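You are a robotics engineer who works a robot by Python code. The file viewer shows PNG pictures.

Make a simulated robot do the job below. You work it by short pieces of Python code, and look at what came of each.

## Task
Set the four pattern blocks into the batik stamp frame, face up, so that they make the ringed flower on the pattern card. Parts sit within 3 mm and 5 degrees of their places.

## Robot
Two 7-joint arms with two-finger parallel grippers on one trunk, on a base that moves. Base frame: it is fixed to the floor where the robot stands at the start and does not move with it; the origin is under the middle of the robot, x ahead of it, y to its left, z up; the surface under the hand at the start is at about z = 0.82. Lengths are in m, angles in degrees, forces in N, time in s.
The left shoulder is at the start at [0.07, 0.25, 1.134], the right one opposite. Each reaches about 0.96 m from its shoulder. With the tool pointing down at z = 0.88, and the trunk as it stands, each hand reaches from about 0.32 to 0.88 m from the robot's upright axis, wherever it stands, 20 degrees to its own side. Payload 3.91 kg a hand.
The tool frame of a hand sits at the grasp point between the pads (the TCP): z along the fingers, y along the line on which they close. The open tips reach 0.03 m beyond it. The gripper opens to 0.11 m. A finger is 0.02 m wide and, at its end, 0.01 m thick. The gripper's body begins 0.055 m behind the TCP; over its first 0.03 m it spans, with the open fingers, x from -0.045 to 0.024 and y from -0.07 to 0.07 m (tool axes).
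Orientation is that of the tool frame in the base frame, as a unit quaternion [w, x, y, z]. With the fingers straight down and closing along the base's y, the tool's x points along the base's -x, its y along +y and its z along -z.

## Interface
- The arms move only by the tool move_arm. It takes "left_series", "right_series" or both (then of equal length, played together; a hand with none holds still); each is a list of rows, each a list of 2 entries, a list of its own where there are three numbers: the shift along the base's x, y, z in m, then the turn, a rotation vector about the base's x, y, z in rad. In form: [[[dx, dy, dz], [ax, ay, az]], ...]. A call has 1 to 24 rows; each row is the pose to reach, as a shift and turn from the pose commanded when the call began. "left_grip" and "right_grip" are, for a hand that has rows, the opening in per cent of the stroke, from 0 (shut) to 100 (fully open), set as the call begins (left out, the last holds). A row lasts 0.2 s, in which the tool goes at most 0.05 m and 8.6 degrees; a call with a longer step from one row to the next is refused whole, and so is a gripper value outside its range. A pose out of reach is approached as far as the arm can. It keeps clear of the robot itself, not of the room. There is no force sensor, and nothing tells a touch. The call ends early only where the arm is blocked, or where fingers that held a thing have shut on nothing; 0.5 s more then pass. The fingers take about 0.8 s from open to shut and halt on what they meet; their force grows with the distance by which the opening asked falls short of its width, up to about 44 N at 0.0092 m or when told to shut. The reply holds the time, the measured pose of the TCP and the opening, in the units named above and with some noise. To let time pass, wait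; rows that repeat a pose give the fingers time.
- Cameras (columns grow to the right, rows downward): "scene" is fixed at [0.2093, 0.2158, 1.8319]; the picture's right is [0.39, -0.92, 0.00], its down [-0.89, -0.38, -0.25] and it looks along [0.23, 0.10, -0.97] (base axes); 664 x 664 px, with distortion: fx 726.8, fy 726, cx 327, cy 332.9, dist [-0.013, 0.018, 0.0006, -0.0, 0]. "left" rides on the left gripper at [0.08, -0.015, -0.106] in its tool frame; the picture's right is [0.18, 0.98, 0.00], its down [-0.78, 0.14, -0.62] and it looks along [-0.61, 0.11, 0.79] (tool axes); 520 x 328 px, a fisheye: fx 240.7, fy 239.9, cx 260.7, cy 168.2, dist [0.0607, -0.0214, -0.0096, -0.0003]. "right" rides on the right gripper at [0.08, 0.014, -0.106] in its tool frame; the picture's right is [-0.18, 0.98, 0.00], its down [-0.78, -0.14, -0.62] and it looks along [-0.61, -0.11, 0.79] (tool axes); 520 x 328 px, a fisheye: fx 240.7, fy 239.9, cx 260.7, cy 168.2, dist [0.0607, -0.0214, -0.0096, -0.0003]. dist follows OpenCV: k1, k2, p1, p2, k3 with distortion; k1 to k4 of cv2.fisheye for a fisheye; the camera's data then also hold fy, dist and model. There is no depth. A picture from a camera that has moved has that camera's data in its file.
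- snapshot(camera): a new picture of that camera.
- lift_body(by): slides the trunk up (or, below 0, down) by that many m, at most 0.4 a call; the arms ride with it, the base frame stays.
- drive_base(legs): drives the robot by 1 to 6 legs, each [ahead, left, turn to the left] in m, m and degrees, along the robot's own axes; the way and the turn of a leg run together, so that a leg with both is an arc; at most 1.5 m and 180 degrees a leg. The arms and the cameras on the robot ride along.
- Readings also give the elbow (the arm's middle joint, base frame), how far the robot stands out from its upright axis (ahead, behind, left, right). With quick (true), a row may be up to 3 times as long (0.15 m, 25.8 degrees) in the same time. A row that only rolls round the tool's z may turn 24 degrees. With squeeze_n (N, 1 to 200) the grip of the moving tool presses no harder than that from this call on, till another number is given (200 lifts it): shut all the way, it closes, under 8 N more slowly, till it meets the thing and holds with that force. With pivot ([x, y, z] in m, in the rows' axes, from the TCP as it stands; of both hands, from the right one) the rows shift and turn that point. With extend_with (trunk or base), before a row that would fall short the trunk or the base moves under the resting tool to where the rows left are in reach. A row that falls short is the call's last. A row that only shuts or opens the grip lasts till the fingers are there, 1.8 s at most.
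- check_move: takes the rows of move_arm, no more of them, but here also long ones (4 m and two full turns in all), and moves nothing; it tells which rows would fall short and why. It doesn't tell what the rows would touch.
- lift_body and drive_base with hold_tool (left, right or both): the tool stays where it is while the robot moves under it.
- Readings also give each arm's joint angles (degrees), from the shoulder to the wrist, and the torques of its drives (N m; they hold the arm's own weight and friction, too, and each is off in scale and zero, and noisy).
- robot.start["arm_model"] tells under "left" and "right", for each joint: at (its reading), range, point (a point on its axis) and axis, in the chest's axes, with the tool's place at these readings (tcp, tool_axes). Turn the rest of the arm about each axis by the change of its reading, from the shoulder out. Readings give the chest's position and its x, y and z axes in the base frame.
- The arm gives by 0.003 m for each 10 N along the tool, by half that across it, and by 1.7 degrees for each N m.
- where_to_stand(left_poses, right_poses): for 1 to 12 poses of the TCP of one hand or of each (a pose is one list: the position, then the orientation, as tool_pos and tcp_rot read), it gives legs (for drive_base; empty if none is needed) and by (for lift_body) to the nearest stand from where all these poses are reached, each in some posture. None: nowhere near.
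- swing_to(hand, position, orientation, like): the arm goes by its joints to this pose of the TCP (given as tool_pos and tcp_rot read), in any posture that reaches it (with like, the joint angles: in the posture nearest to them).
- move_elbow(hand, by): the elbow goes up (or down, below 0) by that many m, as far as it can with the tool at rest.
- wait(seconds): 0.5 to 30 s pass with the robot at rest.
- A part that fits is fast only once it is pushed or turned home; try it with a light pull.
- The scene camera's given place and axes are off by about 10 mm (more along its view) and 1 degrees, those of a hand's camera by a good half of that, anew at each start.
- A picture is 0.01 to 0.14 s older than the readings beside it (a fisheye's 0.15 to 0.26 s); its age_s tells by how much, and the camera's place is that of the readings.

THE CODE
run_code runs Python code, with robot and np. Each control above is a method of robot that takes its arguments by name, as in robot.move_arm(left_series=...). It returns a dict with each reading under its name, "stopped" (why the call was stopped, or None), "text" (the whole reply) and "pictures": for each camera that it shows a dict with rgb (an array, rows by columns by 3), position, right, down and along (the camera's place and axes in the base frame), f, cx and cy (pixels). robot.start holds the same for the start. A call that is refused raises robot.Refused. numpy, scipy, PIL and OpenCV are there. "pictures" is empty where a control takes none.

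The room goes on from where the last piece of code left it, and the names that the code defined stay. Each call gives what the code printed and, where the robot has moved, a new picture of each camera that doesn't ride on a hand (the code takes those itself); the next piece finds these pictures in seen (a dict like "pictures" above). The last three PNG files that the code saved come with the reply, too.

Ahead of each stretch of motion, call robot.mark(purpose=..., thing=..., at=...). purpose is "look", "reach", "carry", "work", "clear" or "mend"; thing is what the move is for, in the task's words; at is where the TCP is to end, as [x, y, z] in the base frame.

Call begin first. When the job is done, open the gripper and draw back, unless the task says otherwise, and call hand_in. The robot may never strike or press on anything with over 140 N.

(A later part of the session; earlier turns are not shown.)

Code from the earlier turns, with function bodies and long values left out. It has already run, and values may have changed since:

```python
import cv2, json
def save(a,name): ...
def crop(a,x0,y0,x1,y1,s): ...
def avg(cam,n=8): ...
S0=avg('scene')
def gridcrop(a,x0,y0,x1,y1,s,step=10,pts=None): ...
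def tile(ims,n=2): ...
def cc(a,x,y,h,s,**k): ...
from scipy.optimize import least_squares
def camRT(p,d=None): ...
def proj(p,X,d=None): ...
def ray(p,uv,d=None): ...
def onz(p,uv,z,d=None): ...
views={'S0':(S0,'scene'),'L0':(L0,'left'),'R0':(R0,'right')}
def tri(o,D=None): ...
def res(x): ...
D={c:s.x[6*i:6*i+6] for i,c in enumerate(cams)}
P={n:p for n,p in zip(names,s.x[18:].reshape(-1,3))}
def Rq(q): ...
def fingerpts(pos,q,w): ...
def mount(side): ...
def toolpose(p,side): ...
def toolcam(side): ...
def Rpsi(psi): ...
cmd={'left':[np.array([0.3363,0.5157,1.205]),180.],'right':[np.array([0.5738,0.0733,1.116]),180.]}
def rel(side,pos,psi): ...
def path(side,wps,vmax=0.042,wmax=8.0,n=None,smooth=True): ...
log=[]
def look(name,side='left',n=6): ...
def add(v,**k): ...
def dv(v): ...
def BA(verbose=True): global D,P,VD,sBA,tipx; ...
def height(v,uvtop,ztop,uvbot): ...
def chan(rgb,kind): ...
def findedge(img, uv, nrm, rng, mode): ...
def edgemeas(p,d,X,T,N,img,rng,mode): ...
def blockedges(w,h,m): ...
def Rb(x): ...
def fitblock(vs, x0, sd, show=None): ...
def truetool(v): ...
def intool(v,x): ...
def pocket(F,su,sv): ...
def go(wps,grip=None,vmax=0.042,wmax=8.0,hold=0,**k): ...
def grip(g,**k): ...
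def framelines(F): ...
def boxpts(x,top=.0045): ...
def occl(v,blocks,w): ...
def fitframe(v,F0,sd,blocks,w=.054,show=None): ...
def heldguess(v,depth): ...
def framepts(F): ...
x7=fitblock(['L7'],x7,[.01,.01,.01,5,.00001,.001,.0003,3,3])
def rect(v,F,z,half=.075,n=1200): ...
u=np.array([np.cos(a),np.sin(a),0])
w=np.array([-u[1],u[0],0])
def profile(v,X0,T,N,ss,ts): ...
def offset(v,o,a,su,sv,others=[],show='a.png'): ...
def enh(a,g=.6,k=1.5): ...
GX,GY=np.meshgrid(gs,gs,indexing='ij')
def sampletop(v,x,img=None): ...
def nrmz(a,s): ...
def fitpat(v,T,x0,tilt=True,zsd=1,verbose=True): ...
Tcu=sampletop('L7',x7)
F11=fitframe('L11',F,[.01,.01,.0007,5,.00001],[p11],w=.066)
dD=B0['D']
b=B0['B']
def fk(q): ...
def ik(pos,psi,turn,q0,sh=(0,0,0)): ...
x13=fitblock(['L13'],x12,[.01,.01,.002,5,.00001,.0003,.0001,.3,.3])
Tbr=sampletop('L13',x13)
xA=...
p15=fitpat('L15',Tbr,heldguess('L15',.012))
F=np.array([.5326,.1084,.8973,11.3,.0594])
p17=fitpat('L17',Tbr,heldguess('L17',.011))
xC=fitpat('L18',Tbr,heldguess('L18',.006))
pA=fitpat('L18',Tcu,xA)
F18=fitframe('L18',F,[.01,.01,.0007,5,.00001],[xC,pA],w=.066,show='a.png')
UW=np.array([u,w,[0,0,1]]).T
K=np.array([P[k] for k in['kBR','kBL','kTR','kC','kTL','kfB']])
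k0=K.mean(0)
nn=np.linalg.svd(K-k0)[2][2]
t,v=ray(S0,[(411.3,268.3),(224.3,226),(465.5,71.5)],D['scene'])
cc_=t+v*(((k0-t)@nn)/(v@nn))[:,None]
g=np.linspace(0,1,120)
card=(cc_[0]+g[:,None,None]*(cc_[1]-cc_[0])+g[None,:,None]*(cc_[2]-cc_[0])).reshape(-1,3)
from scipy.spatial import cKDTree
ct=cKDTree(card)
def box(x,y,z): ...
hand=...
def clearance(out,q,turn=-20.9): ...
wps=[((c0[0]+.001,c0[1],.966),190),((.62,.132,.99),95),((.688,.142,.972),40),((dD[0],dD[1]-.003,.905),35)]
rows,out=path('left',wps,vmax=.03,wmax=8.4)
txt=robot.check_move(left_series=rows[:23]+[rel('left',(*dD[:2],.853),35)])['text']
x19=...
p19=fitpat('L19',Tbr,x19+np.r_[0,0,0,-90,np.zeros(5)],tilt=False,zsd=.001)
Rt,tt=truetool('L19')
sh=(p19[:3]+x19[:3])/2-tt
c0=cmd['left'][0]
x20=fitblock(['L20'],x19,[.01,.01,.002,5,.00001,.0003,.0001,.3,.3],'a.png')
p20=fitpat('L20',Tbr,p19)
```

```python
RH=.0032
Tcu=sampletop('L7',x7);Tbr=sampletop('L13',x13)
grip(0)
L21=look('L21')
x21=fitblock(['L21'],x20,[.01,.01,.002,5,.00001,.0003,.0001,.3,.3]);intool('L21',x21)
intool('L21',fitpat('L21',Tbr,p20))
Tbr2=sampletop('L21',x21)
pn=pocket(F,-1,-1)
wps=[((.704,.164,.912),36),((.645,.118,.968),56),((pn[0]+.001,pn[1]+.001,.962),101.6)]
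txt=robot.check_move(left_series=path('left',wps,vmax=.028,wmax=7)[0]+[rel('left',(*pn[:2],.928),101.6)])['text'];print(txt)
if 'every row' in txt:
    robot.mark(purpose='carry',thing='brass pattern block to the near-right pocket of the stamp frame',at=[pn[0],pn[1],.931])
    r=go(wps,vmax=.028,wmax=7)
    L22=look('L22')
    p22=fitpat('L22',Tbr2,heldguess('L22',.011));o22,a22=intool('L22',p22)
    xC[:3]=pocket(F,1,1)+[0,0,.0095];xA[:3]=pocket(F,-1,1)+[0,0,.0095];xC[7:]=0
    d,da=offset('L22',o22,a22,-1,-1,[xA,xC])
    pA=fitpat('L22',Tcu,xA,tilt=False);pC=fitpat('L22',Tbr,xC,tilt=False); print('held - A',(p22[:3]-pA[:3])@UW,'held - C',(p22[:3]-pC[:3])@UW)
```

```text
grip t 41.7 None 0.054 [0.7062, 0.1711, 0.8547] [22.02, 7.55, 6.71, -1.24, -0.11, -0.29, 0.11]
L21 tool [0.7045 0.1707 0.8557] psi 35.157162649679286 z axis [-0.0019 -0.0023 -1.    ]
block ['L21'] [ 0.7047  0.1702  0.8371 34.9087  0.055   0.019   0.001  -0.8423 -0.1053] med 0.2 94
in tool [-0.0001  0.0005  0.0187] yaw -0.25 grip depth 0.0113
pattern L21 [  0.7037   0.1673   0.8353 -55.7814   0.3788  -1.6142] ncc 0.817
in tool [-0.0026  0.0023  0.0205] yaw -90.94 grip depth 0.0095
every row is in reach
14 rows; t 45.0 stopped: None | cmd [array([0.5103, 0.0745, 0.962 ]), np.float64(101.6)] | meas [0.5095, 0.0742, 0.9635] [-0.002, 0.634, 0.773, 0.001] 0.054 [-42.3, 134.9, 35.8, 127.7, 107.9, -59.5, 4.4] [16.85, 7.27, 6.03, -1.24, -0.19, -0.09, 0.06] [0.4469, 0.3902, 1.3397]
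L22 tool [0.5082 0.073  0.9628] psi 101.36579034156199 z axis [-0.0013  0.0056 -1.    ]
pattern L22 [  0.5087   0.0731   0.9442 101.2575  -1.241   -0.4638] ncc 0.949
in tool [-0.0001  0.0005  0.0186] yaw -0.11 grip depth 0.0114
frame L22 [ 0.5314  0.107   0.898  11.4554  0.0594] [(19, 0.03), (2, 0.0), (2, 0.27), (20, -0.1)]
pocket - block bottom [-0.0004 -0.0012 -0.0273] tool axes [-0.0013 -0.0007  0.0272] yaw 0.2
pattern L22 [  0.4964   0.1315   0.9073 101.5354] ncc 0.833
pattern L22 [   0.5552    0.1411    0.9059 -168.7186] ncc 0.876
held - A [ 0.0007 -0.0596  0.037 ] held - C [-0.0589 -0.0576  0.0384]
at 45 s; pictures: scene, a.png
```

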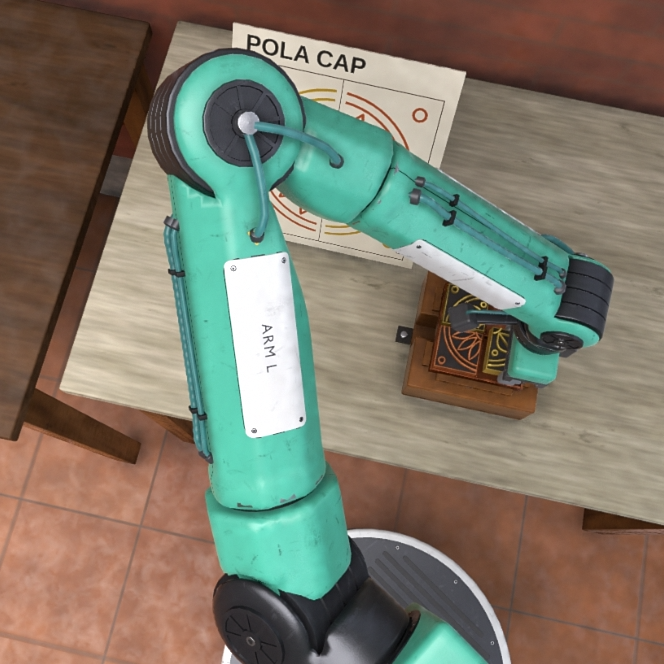

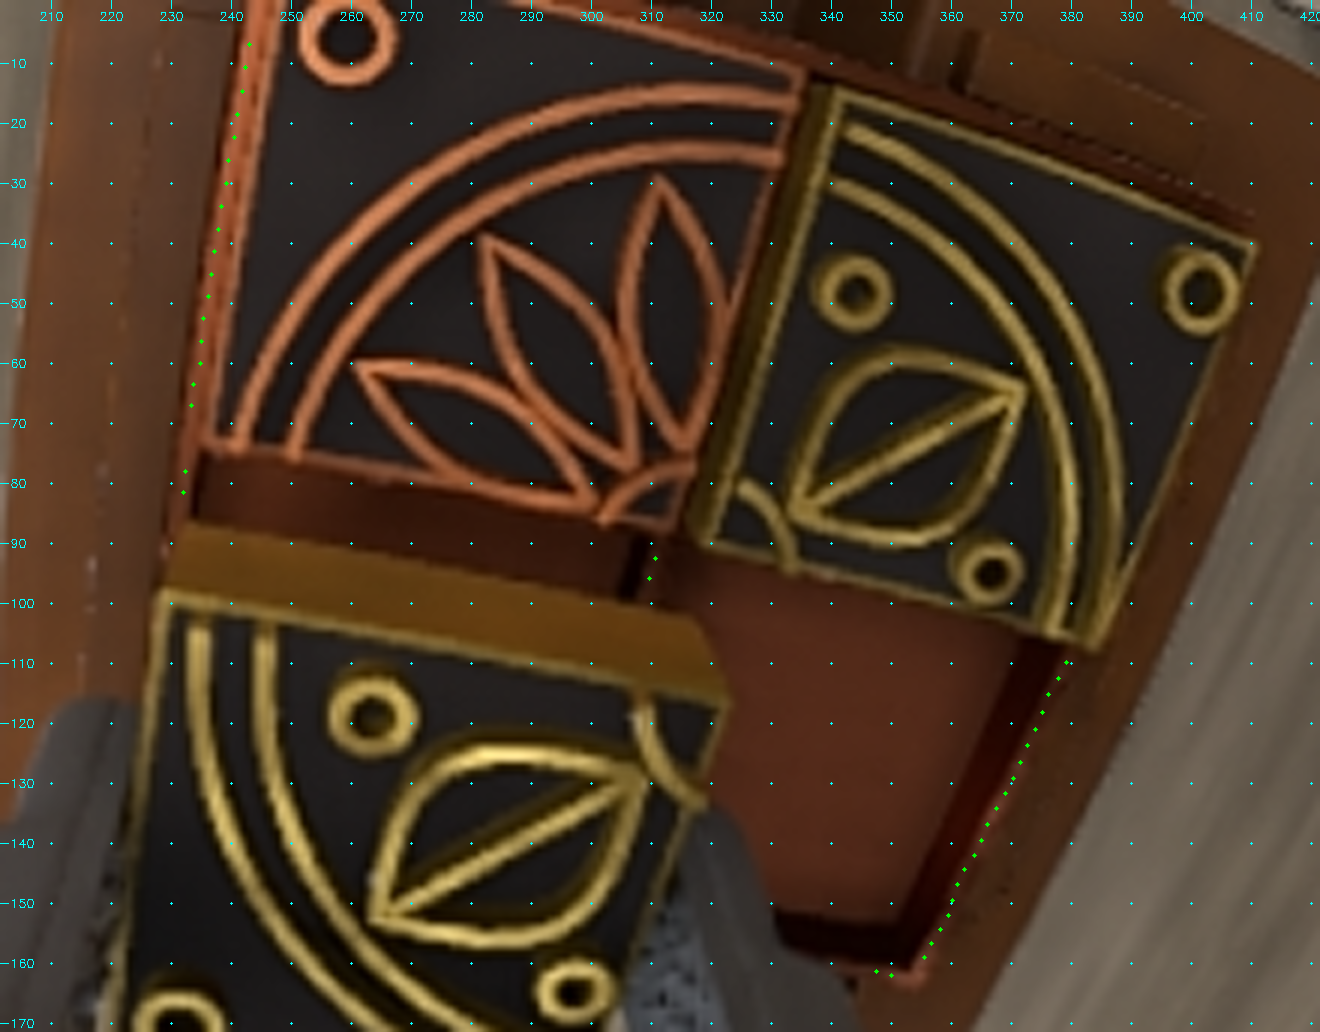

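```python
RH=.005
x13=fitblock(['L13'],np.r_[x13[:7],0,0],[.01,.01,.001,5,.00001,.0003,.0001,.05,.05]);x21=fitblock(['L21'],np.r_[x21[:7],0,0],[.01,.01,.001,5,.00001,.0003,.0001,.05,.05])
Tcu=sampletop('L7',x7);Tbr=sampletop('L13',x13);Tbr2=sampletop('L21',x21)
intool('L21',x21);intool('L21',fitpat('L21',Tbr,np.r_[p20[:7],0,0],tilt=False))
p22=fitpat('L22',Tbr2,heldguess('L22',.011));o22,a22=intool('L22',p22)
intool('L22',fitpat('L22',Tbr,p22+np.r_[0,0,0,-90,np.zeros(5)]))
pA=fitpat('L22',Tcu,xA,tilt=False);pC=fitpat('L22',Tbr,xC,tilt=False); print('held - A',(p22[:3]-pA[:3])@UW,'held - C',(p22[:3]-pC[:3])@UW)
for v,Fv in(('L15',fitframe('L15',F,[.01,.01,.0007,5,.00001],[xA,p15])),('L17',fitframe('L17',F,[.01,.01,.0007,5,.00001],[xA,p17])),('L11',F11)):
    print(v,'A - pocket',(fitpat(v,Tcu,xA,tilt=False)[:3]-pocket(Fv,-1,1))@UW)
print('C-A',(fitpat('L18',Tbr,xC,tilt=False)[:3]-fitpat('L18',Tcu,xA,tilt=False)[:3])@UW)
```

```text
block ['L13'] [  0.4352   0.2304   0.8369 105.0577   0.055    0.0192   0.0011  -0.0156   0.0011] med 0.29 120
block ['L21'] [ 0.7042  0.1696  0.8362 34.8141  0.055   0.0189  0.0009 -0.011  -0.0036] med 0.38 117
in tool [-0.0008  0.0007  0.0195] yaw -0.34 grip depth 0.0105
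pattern L21 [  0.7044   0.17     0.8369 -55.4855] ncc 0.803
in tool [-0.0004  0.0005  0.0188] yaw -90.64 grip depth 0.0112
pattern L22 [  0.509    0.0725   0.9434 101.1784  -0.3327  -0.332 ] ncc 0.949
in tool [-0.0008  0.0007  0.0195] yaw -0.19 grip depth 0.0105
pattern L22 [ 0.5089  0.0723  0.9433 10.6167  0.2281 -0.2196] ncc 0.815
in tool [-0.0009  0.0006  0.0195] yaw -90.75 grip depth 0.0105
pattern L22 [  0.4965   0.1307   0.9079 101.5881] ncc 0.858
pattern L22 [   0.5548    0.1418    0.9071 -168.4581] ncc 0.873
held - A [ 0.0009 -0.0595  0.0355] held - C [-0.0585 -0.059   0.0363]
frame L15 [ 0.5326  0.1101  0.8974 11.0648  0.0594] [(35, -0.01), (20, 0.11), (4, 0.04), (10, -0.3), (5, 0.09)]
frame L17 [ 0.5322  0.1095  0.8973 11.1915  0.0594] [(6, -0.04), (35, -0.0), (20, 0.12), (8, -0.28)]
pattern L15 [  0.4975   0.1335   0.907  101.8068] ncc 0.814
L15 A - pocket [-0.0002  0.0001  0.0096]
pattern L17 [  0.4976   0.1325   0.9068 101.6762] ncc 0.809
L17 A - pocket [ 0.0002 -0.0004  0.0095]
pattern L11 [  0.4961   0.131    0.9082 101.394 ] ncc 0.885
L11 A - pocket [-0.0002  0.0003  0.0099]
pattern L18 [   0.5562    0.1454    0.9058 -168.387 ] ncc 0.922
pattern L18 [  0.4977   0.1341   0.907  101.6383] ncc 0.808
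C-A [ 0.0596 -0.0003 -0.0012]
at 45 s; pictures: none, as the robot has not moved
```

```python
r=go([(cmd['left'][0]-.0007*u-.0003*w+[0,0,-.024],cmd['left'][1]+.35)],vmax=.018)
def rel3(v,T,su,sv,nb):
    p=fitpat(v,T,heldguess(v,.0105));o,a=intool(v,p);ds=[]
    for Tn,xn,(a_,b_) in nb:
        pn_=fitpat(v,Tn,xn,tilt=False);ds.append((pn_[:3]+pocket(F,su,sv)-pocket(F,a_,b_)-p[:3])@UW)
    print('to seat (u,v,z) by each neighbour',np.array(ds)); return p,o,a,np.mean(ds,0)
L23=look('L23')
nb=[(Tcu,xA,(-1,1)),(Tbr,xC,(1,1))]
p23,o23,a23,dd=rel3('L23',Tbr2,-1,-1,nb)
d,da=offset('L23',o23,a23,-1,-1,[xA,xC])
```

```text
3 rows; t 46.0 stopped: None | cmd [array([0.5097, 0.074 , 0.938 ]), np.float64(101.94999999999999)] | meas [0.5086, 0.0735, 0.9392] [0.0, 0.63, 0.777, -0.002] 0.054 [-45.0, 135.7, 34.4, 127.9, 104.6, -56.3, 6.6] [18.38, 6.89, 6.11, -0.55, -0.21, -0.11, 0.15] [0.4561, 0.385, 1.329]
L23 tool [0.5092 0.0732 0.9374] psi 101.88989822856374 z axis [-0.0014 -0.0034 -1.    ]
pattern L23 [  0.51     0.0726   0.9179 101.692    0.208   -0.3094] ncc 0.947
in tool [-0.0008  0.0007  0.0195] yaw -0.2 grip depth 0.0105
pattern L23 [  0.4977   0.1319   0.905  101.5691] ncc 0.833
pattern L23 [   0.5561    0.143     0.9047 -168.2913] ncc 0.876
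to seat (u,v,z) by each neighbour [[-0.0004  0.0012 -0.0129]
 [-0.0004  0.0007 -0.0132]]
frame L23 [ 0.5321  0.1092  0.8964 11.1005  0.0594] [(6, -0.03), (2, 0.24), (19, 0.11), (14, 0.02)]
pocket - block bottom [-0.0013  0.0018 -0.0025] tool axes [ 0.002  -0.0009  0.0025] yaw -0.59
at 46 s; pictures: scene, a.png
```

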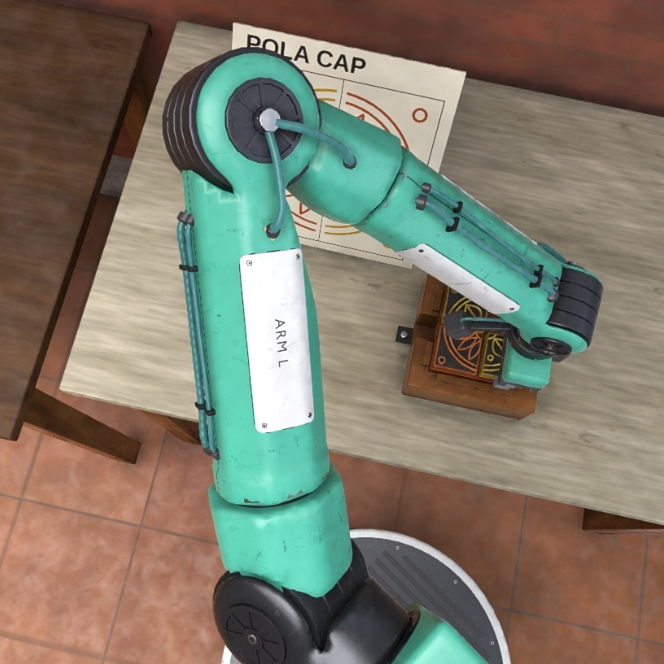

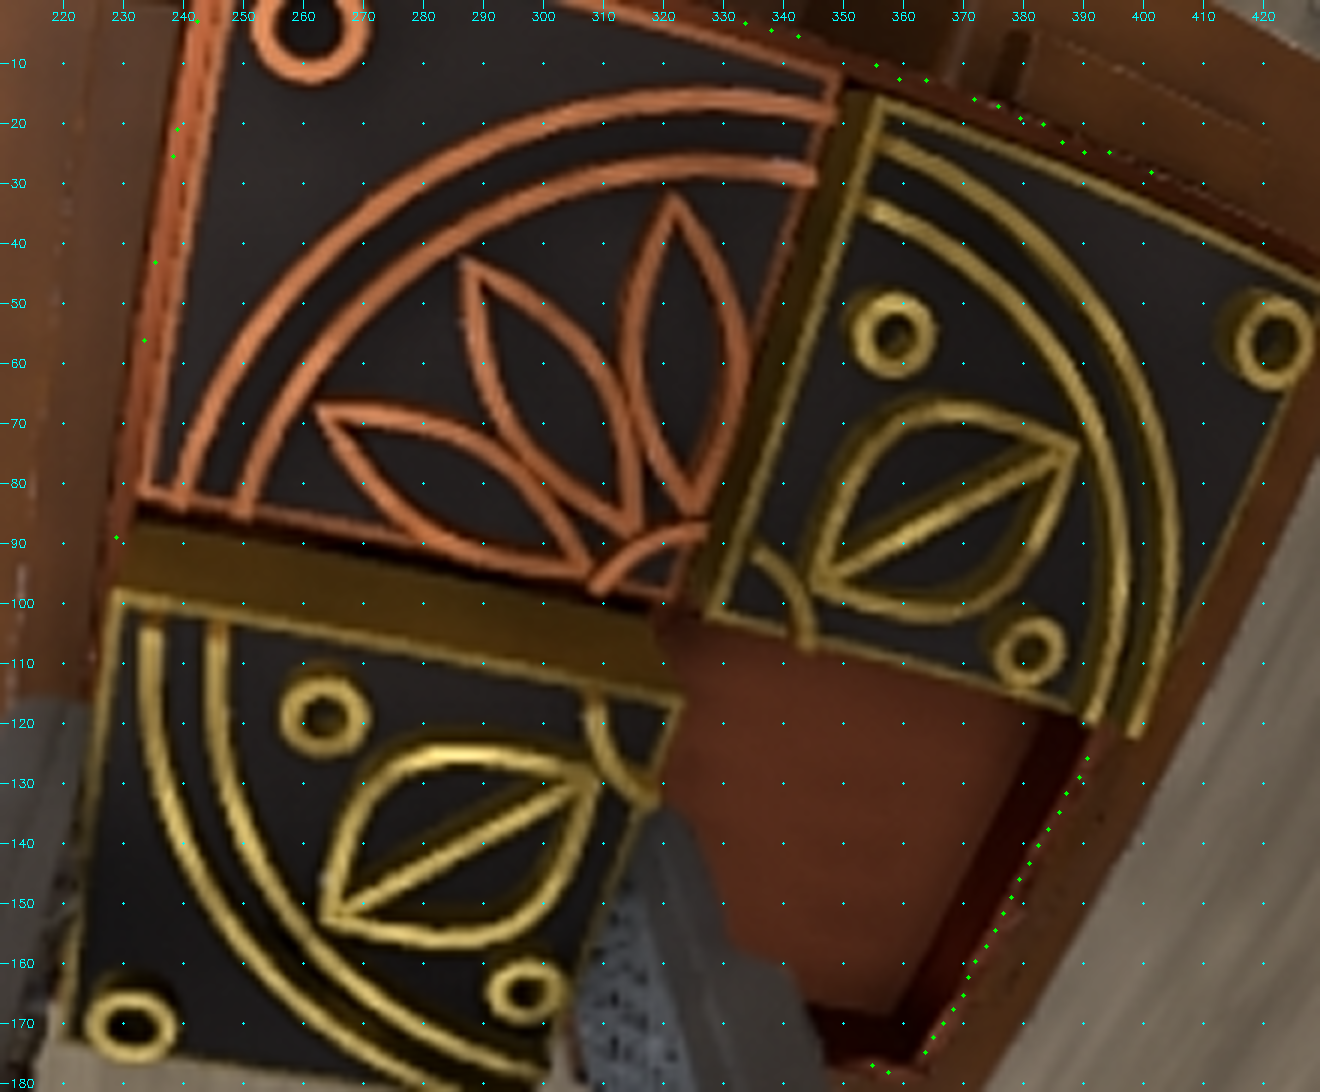

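```python
c0=cmd['left'][0]-.0005*u+.0010*w
r=go([(c0+[0,0,-.0025],101.75),(c0+[0,0,-.0072],101.75)],vmax=.008)
L24=look('L24')
p24,o24,a24,dd=rel3('L24',Tbr2,-1,-1,nb)
save(gridcrop(L24['rgb'],190,0,450,210,5),'a.png')
```

```text
3 rows; t 46.9 stopped: None | cmd [array([0.509 , 0.0749, 0.9308]), np.float64(101.75)] | meas [0.5087, 0.0736, 0.9313] [0.001, 0.63, 0.776, -0.001] 0.054 [-45.7, 136.0, 34.0, 128.0, 103.6, -55.6, 7.2] [15.95, 7.01, 5.4, -0.06, 0.23, 0.02, 0.12] [0.4585, 0.3779, 1.3302]
L24 tool [0.5072 0.0726 0.9315] psi 101.81104254632612 z axis [ 0.0002 -0.0022 -1.    ]
pattern L24 [  0.5081   0.072    0.912  101.6031   0.14    -0.3136] ncc 0.947
in tool [-0.0008  0.0007  0.0195] yaw -0.21 grip depth 0.0105
pattern L24 [  0.4963   0.1307   0.9056 101.5673] ncc 0.833
pattern L24 [   0.5545    0.1419    0.9057 -168.3177] ncc 0.901
to seat (u,v,z) by each neighbour [[-0.      0.0005 -0.0064]
 [-0.0002  0.     -0.0063]]
at 47 s; pictures: scene, a.png
```

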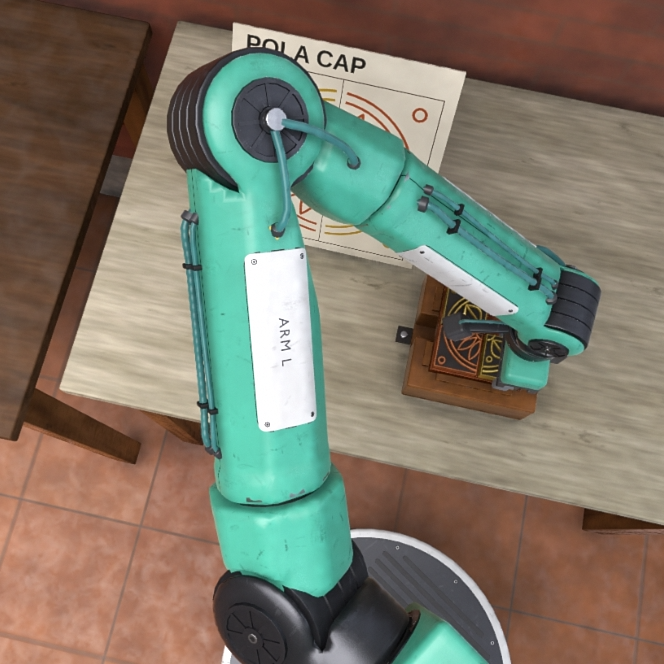

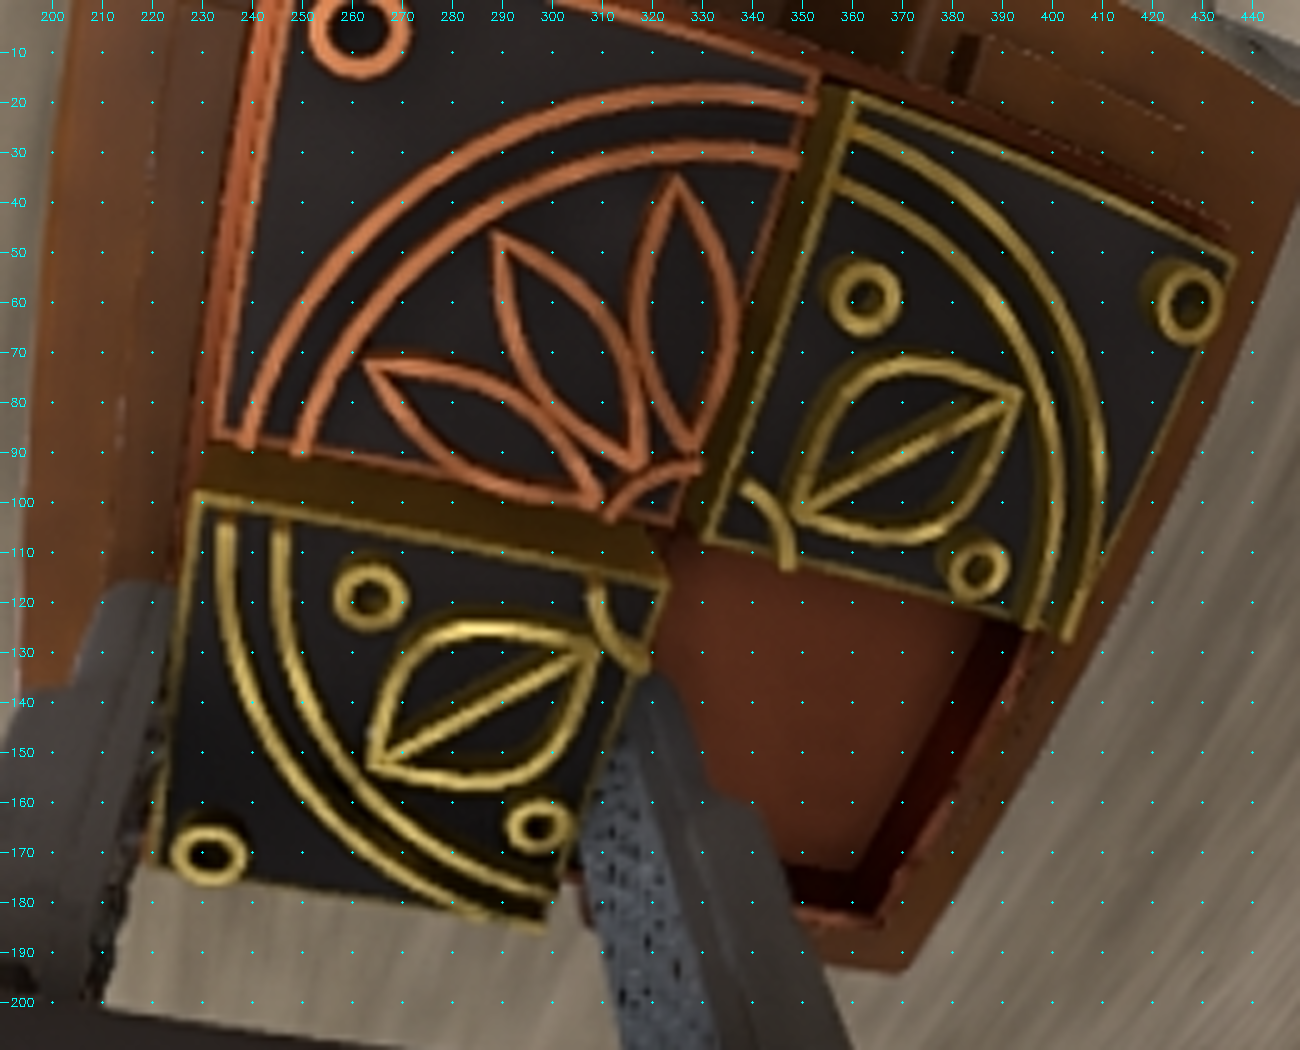

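```python
robot.mark(purpose='clear',thing='brass pattern block in the near-right pocket',at=cmd['left'][0].tolist())
grip(60)
L25=look('L25')
xD=fitpat('L25',Tbr2,heldguess('L25',.005));pA=fitpat('L25',Tcu,xA,tilt=False);pC=fitpat('L25',Tbr,xC,tilt=False)
print('D-A',(xD[:3]-pA[:3])@UW,'D-C',(xD[:3]-pC[:3])@UW)
save(gridcrop(L25['rgb'],190,0,450,210,5),'a.png')
c0=cmd['left'][0];pf=pocket(F,1,-1)
for a0,a1 in((143.6,101.5),(53.6,11.5)):
    print(a0,robot.check_move(left_series=[rel('left',*a) for a in [((*c0[:2],.968),101.7),((.48,.25,.97),(101.7+a0)/2),((*b[:2],.91),a0),((*b[:2],.855),a0),((*b[:2],.91),a0),((.5,.26,.97),(a0+a1)/2),((*pf[:2],.965),a1),((*pf[:2],.94),a1),((*pf[:2],1.0),a1),((.45,.3,1.08),a1)]])['text'])
```

```text
grip t 47.4 None 0.0665 [0.5072, 0.0729, 0.9308] [17.12, 6.82, 5.98, -0.85, -0.07, -0.17, 0.08]
L25 tool [0.5084 0.074  0.9299] psi 101.82238060176513 z axis [ 0.0004 -0.0018 -1.    ]
pattern L25 [  0.5101   0.0733   0.9052 101.4441  -0.1165  -0.3545] ncc 0.946
pattern L25 [  0.4982   0.1321   0.9057 101.6705] ncc 0.844
pattern L25 [   0.5565    0.1433    0.9058 -168.2208] ncc 0.884
D-A [ 0.0001 -0.06   -0.0004] D-C [-0.0593 -0.0595 -0.0005]
143.6 every row is in reach
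53.6 every row is in reach
at 47 s; pictures: scene, a.png
```

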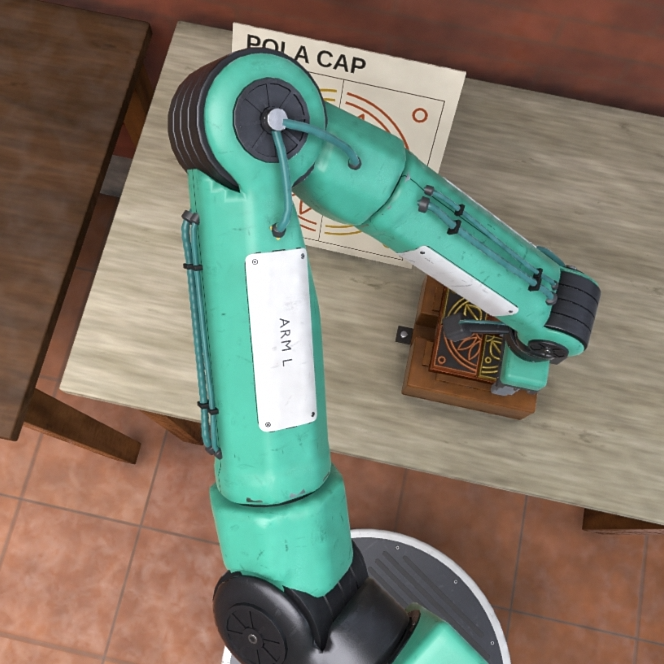

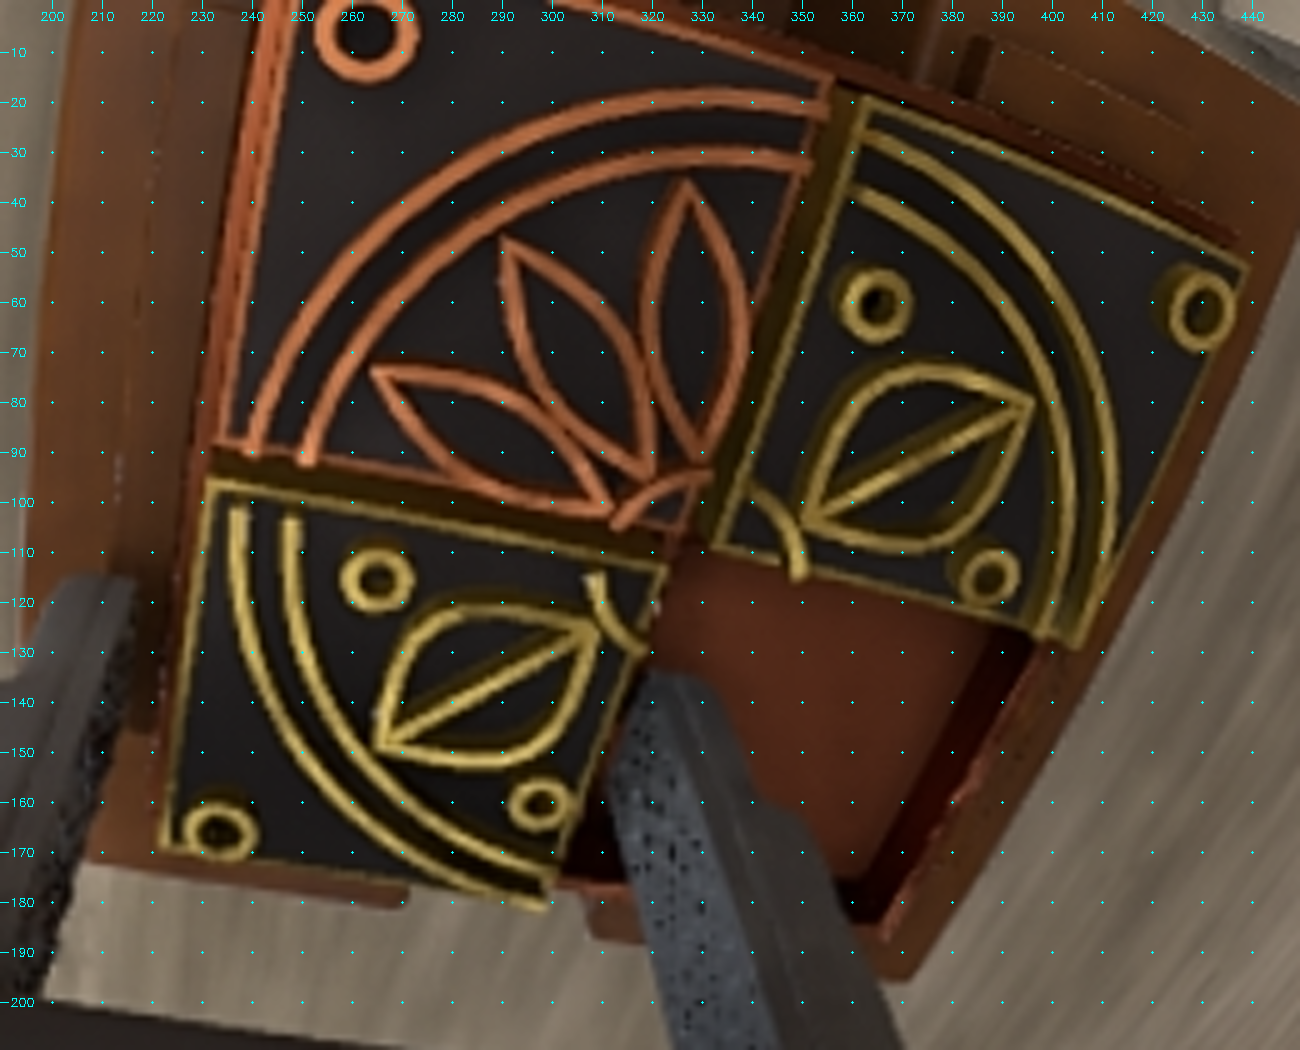

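```python
robot.mark(purpose='reach',thing='copper pattern block (last)',at=[b[0],b[1],.857])
bx,by=b[0]+.0008,b[1]+.0012
r=go([((c0[0],c0[1]+.002,.966),102),((.478,.26,.972),125),((bx+.001,by-.004,.915),143),((bx,by,.8565),143.6)],grip=70,vmax=.04)
L26=look('L26')
x26=fitblock(['L26'],[b[0],b[1],.8368,143.6,.055,.019,.0012,0,0],[.01,.01,.002,5,.00001,.0003,.0001,.1,.1],'a.png');intool('L26',x26)
intool('L26',fitpat('L26',Tcu,x26+np.r_[0,0,0,180,np.zeros(5)],tilt=False))
```

```text
14 rows; t 51.2 stopped: None | cmd [array([0.4441, 0.4337, 0.8565]), np.float64(143.6)] | meas [0.4445, 0.4327, 0.8575] [-0.001, 0.312, 0.95, -0.002] 0.077 [-51.0, 51.6, 55.2, 128.0, 70.4, -102.1, -10.7] [-2.09, 12.39, 7.06, 5.21, -0.17, -0.18, 0.15] [0.1053, 0.5756, 0.9756]
L26 tool [0.4422 0.4341 0.8554] psi 143.57624035491025 z axis [-0.0022 -0.003  -1.    ]
block ['L26'] [  0.4436   0.4332   0.8349 143.8283   0.055    0.0191   0.0012  -0.0167   0.0023] med 0.19 111
in tool [-0.0017  0.0002  0.0205] yaw 0.25 grip depth 0.0095
pattern L26 [  0.444    0.4331   0.8343 324.1884] ncc 0.67
in tool [-0.0021  0.0003  0.0211] yaw -179.39 grip depth 0.0089
at 51 s; pictures: scene, a.png
```

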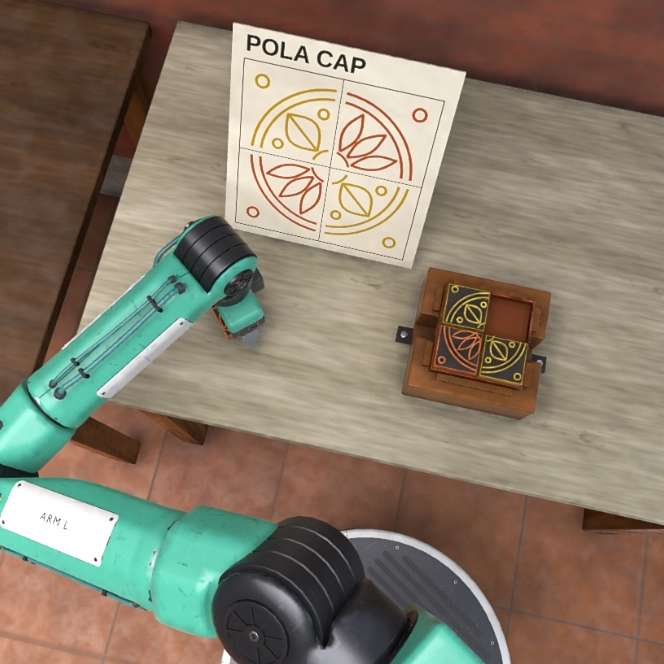

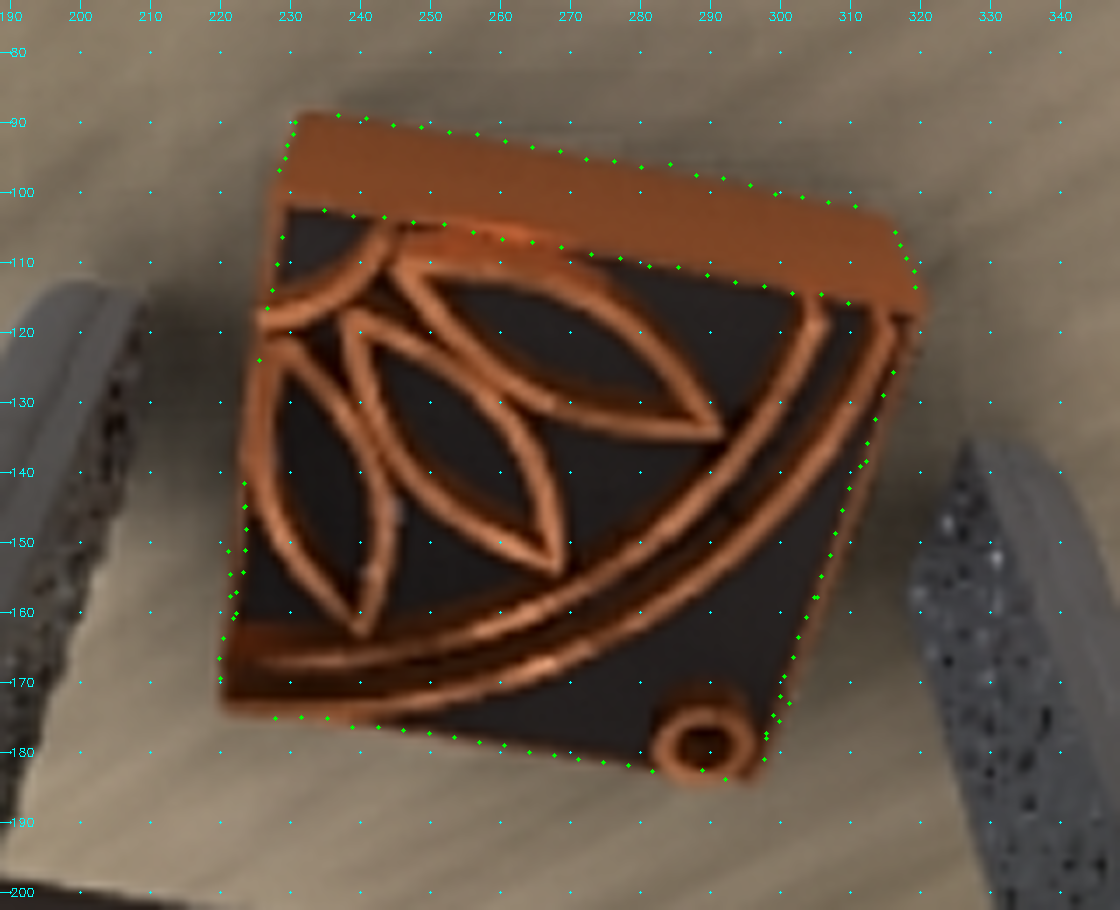

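```python
r=go([(cmd['left'][0]+[.0005,-.0004,-.0009],143.8)],grip=0,hold=2)
L27=look('L27')
x27=fitblock(['L27'],x26,[.01,.01,.002,5,.00001,.0003,.0001,.1,.1]);intool('L27',x27)
Tcu2=sampletop('L27',x27)
c0=cmd['left'][0]
wps=[((c0[0]+.002,c0[1]-.006,.885),143.2),((.49,.285,.968),125),((pf[0]-.001,pf[1]+.002,.968),101.6)]
rows=path('left',wps,vmax=.026,wmax=7)[0]
txt=robot.check_move(left_series=rows+[rel('left',(*pf[:2],.935),101.6)])['text'];print(len(rows),txt)
if 'every row' in txt and .052<r['left_grip_width']<.0548:
    robot.mark(purpose='carry',thing='copper pattern block to the far-right pocket of the stamp frame',at=[pf[0],pf[1],.943])
    r=go(wps,vmax=.026,wmax=7)
    L28=look('L28')
    xD[:3]=pocket(F,-1,-1)+[0,0,.009];xD[7:]=0
    nb=[(Tcu,xA,(-1,1)),(Tbr,xC,(1,1))]
    p28,o28,a28,dd=rel3('L28',Tcu2,1,-1,nb)
    d,da=offset('L28',o28,a28,1,-1,[xA,xC,xD])
```

```text
3 rows; t 52.2 stopped: None | cmd [array([0.4446, 0.4333, 0.8556]), np.float64(143.8)] | meas [0.4441, 0.4318, 0.8565] [0.0, 0.311, 0.95, -0.002] 0.0544 [-50.9, 51.7, 55.1, 128.0, 70.4, -102.1, -10.4] [-2.16, 12.39, 5.98, 5.02, -0.2, 0.01, 0.1] [0.1039, 0.5752, 0.9767]
L27 tool [0.4432 0.4326 0.8567] psi 143.83127994047751 z axis [-0.0035 -0.0035 -1.    ]
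block ['L27'] [  0.4444   0.4321   0.8379 143.9221   0.055    0.0192   0.0011  -0.0416   0.0065] med 0.19 116
in tool [-0.0012  0.0003  0.0188] yaw 0.09 grip depth 0.0112
18 every row is in reach
18 rows; t 56.3 stopped: None | cmd [array([0.5665, 0.0871, 0.968 ]), np.float64(101.59999999999998)] | meas [0.5649, 0.0848, 0.9691] [-0.002, 0.63, 0.777, -0.002] 0.0544 [-50.8, 128.2, 45.7, 118.6, 105.9, -69.5, -2.6] [18.43, 7.62, 7.67, -0.72, -0.17, -0.09, 0.14] [0.4573, 0.4195, 1.284]
L28 tool [0.5663 0.0848 0.9692] psi 101.8687630490286 z axis [-0.0067 -0.0014 -1.    ]
pattern L28 [  0.5668   0.0834   0.9502 101.9994  -0.102   -0.1159] ncc 0.956
in tool [-0.0015  0.0003  0.019 ] yaw 0.13 grip depth 0.011
pattern L28 [  0.4971   0.1311   0.9083 101.9739] ncc 0.709
pattern L28 [   0.5552    0.142     0.9052 -168.2249] ncc 0.883
to seat (u,v,z) by each neighbour [[ 0.0004  0.0009 -0.0419]
 [ 0.0001  0.0003 -0.045 ]]
frame L28 [0.5316 0.1082 0.8973 9.8875 0.0594] [(3, 0.08)]
pocket - block bottom [-0.0007  0.0006 -0.0339] tool axes [ 0.0008 -0.0004  0.0339] yaw -2.11
at 56 s; pictures: scene, a.png
```

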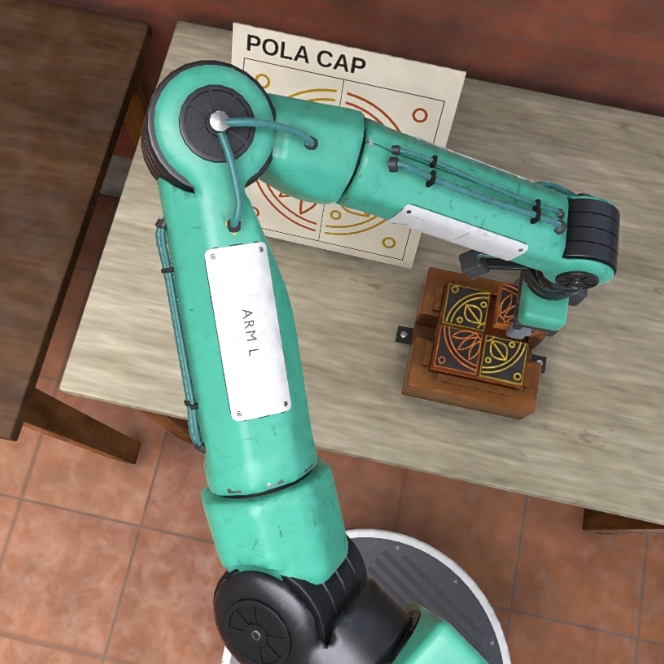

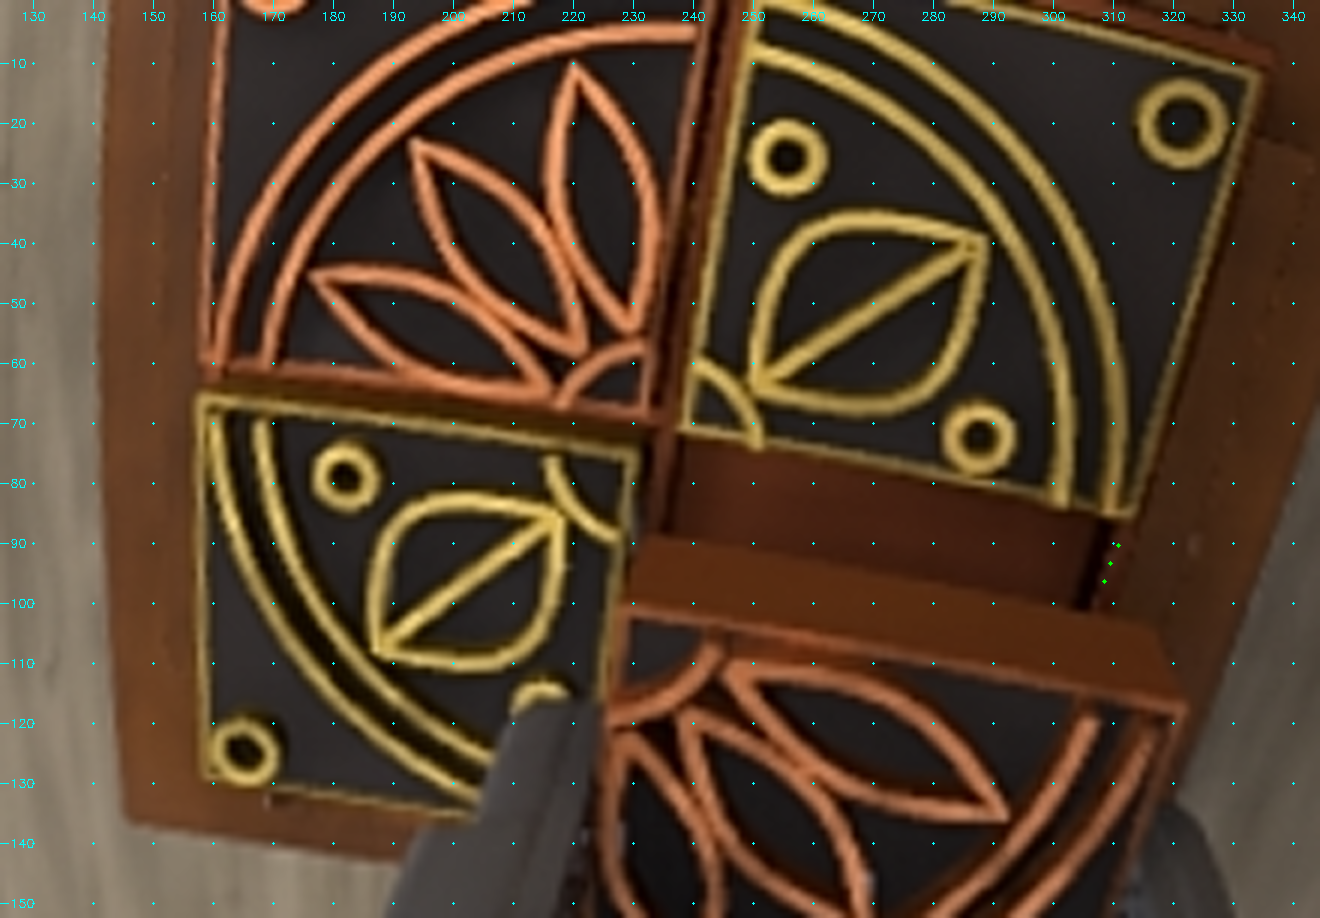

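```python
r=go([(cmd['left'][0]+.0002*u+.0004*w+[0,0,-.0225],101.25)],vmax=.018)
L29=look('L29')
def fitpatm(v,T,x0,mask=None,tilt=False):
    # as fitpat, but only on the part that is in the picture and not hidden
    x0=np.array(x0,float); ii=[0,1,2,3,7,8] if tilt else [0,1,2,3]; sc=np.array([.001,.001,.001,1,1,1])[:len(ii)]
    img=views[v][0]['rgb'][...,:2].astype(float).mean(2); y=np.zeros(len(ii))
    uv=proj(views[v][0],np.c_[GX.ravel(),GY.ravel(),np.full(GX.size,RH)]@Rb(x0).T+x0[:3],dv(v)).round().astype(int)
    ok=(uv[:,1]>4)&(GX.ravel()>-.021)&(np.abs(GY.ravel())<.0245)
    if mask is not None: ok&=cv2.dilate(mask,np.ones((5,5),np.uint8))[uv[:,1].clip(0,327),uv[:,0].clip(0,519)]==0
    for s in(4,2,1.2):
        Tn=nrmz(T,s)
        def f(y):
            xx=x0.copy(); xx[ii]+=(y-100)*sc; return (nrmz(sampletop(v,xx,img),s)-Tn).ravel()[ok]
        y=least_squares(f,y+100,diff_step=5e-4,xtol=1e-6).x-100
    x=x0.copy();x[ii]+=y*sc;print('pattern',v,x[ii],'ncc',np.corrcoef(nrmz(sampletop(v,x,img),s).ravel()[ok],Tn.ravel()[ok])[0,1].round(3));return x
def rel4(v):
    p=fitpatm(v,Tcu2,heldguess(v,.011));intool(v,p);m=occl(v,[p],.054);ds=[]
    for Tn,xn,(a_,b_) in[(Tcu,xA,(-1,1)),(Tbr,xC,(1,1)),(Tbr2,xD,(-1,-1))]:
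        q=fitpatm(v,Tn,xn,m);ds.append(np.r_[(q[:3]+pocket(F,1,-1)-pocket(F,a_,b_)-p[:3])@UW,(q[3]-p[3]+45)%90-45])
    print('to seat (u,v,z,yaw)\n',np.array(ds));return p,np.mean(ds,0)
p29,dd=rel4('L29')
save(gridcrop(enh(L29['rgb']),110,0,370,210,5),'a.png')
```

```text
3 rows; t 57.2 stopped: None | cmd [array([0.5667, 0.0875, 0.9455]), np.float64(101.25)] | meas [0.5662, 0.0856, 0.9468] [-0.003, 0.633, 0.774, -0.003] 0.0544 [-52.9, 128.6, 44.4, 118.9, 103.7, -66.9, -2.1] [19.6, 7.62, 7.72, -0.51, -0.2, -0.1, 0.15] [0.4629, 0.4141, 1.278]
L29 tool [0.5658 0.0849 0.9458] psi 101.35352728891587 z axis [-0.0068  0.001  -1.    ]
pattern L29 [  0.5663   0.0835   0.9268 101.5149] ncc 0.962
in tool [-0.0015  0.0004  0.019 ] yaw 0.16 grip depth 0.011
pattern L29 [  0.4969   0.1313   0.9034 101.4102] ncc 0.926
pattern L29 [   0.5552    0.1423    0.9022 -168.3483] ncc 0.921
pattern L29 [  0.508    0.0722   0.9019 101.2077] ncc 0.955
to seat (u,v,z,yaw)
 [[ 0.0007  0.001  -0.0234 -0.1047]
 [ 0.0006  0.0003 -0.0246  0.1368]
 [ 0.      0.0003 -0.0249 -0.3072]]
at 57 s; pictures: scene, a.png
```

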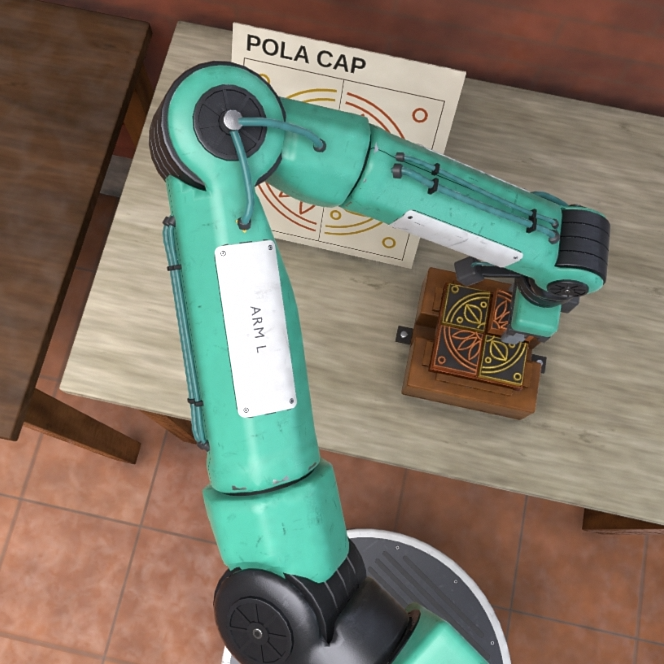

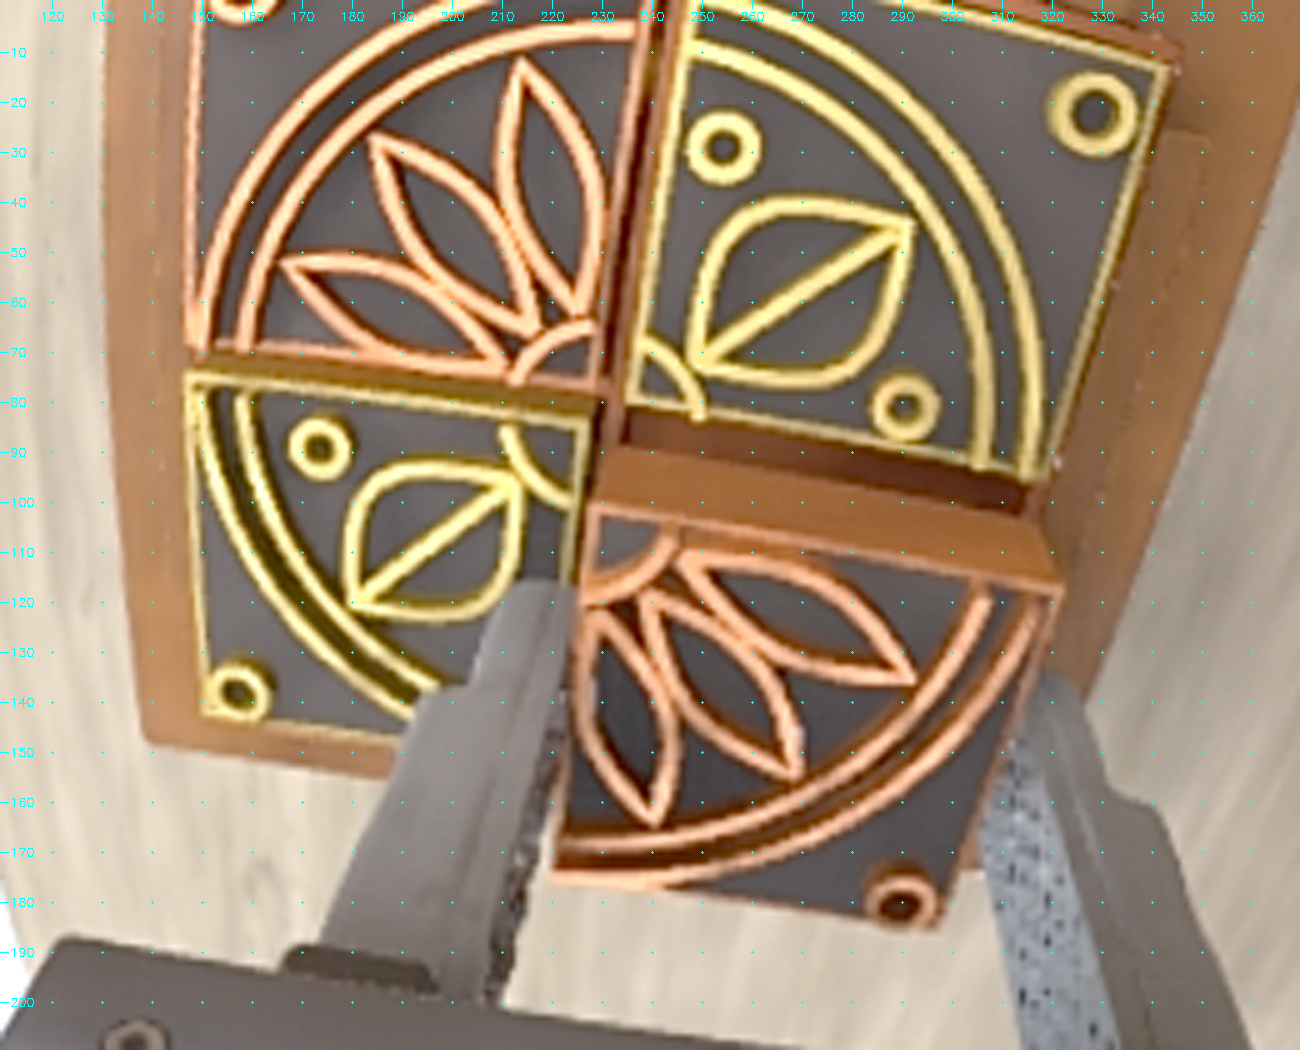

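```python
L30=look('L30');print(L30['age_s'],np.abs(L30['rgb'].astype(float)-L29['rgb']).mean())
p30,dd=rel4('L30')
_=rel4('L28')
for v in('L25','L24','L22'):
    fitpatm(v,Tcu,xA);fitpatm(v,Tbr,xC)
```

```text
L30 tool [0.5658 0.0849 0.9458] psi 101.35352728891587 z axis [-0.0068  0.001  -1.    ]
0.196 1.9042585209505942
pattern L30 [  0.5663   0.0836   0.9268 101.512 ] ncc 0.962
in tool [-0.0015  0.0004  0.019 ] yaw 0.16 grip depth 0.011
pattern L30 [  0.4969   0.1313   0.9034 101.4086] ncc 0.926
pattern L30 [   0.5552    0.1423    0.9022 -168.3496] ncc 0.921
pattern L30 [  0.508    0.0722   0.9019 101.2087] ncc 0.955
to seat (u,v,z,yaw)
 [[ 0.0007  0.001  -0.0234 -0.1034]
 [ 0.0006  0.0003 -0.0246  0.1384]
 [ 0.      0.0003 -0.0249 -0.3032]]
pattern L28 [  0.5668   0.0834   0.9502 102.0412] ncc 0.963
in tool [-0.0015  0.0004  0.019 ] yaw 0.17 grip depth 0.011
pattern L28 [  0.497    0.131    0.9074 101.5258] ncc 0.931
pattern L28 [   0.5552    0.142     0.9056 -168.2586] ncc 0.924
pattern L28 [  0.5082   0.072    0.9058 101.2529] ncc 0.949
to seat (u,v,z,yaw)
 [[ 0.0003  0.0009 -0.0428 -0.5154]
 [ 0.0001  0.0003 -0.0446 -0.2998]
 [-0.0004  0.0003 -0.0444 -0.7883]]
pattern L25 [  0.4982   0.1321   0.9062 101.5724] ncc 0.927
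pattern L25 [   0.5567    0.1433    0.9056 -168.2398] ncc 0.911
pattern L24 [  0.4962   0.1308   0.9061 101.4733] ncc 0.924
pattern L24 [   0.5546    0.1418    0.9056 -168.3286] ncc 0.918
pattern L22 [  0.4965   0.1307   0.9081 101.416 ] ncc 0.938
pattern L22 [   0.5549    0.1417    0.907  -168.4891] ncc 0.899
at 57 s; pictures: none, as the robot has not moved
```

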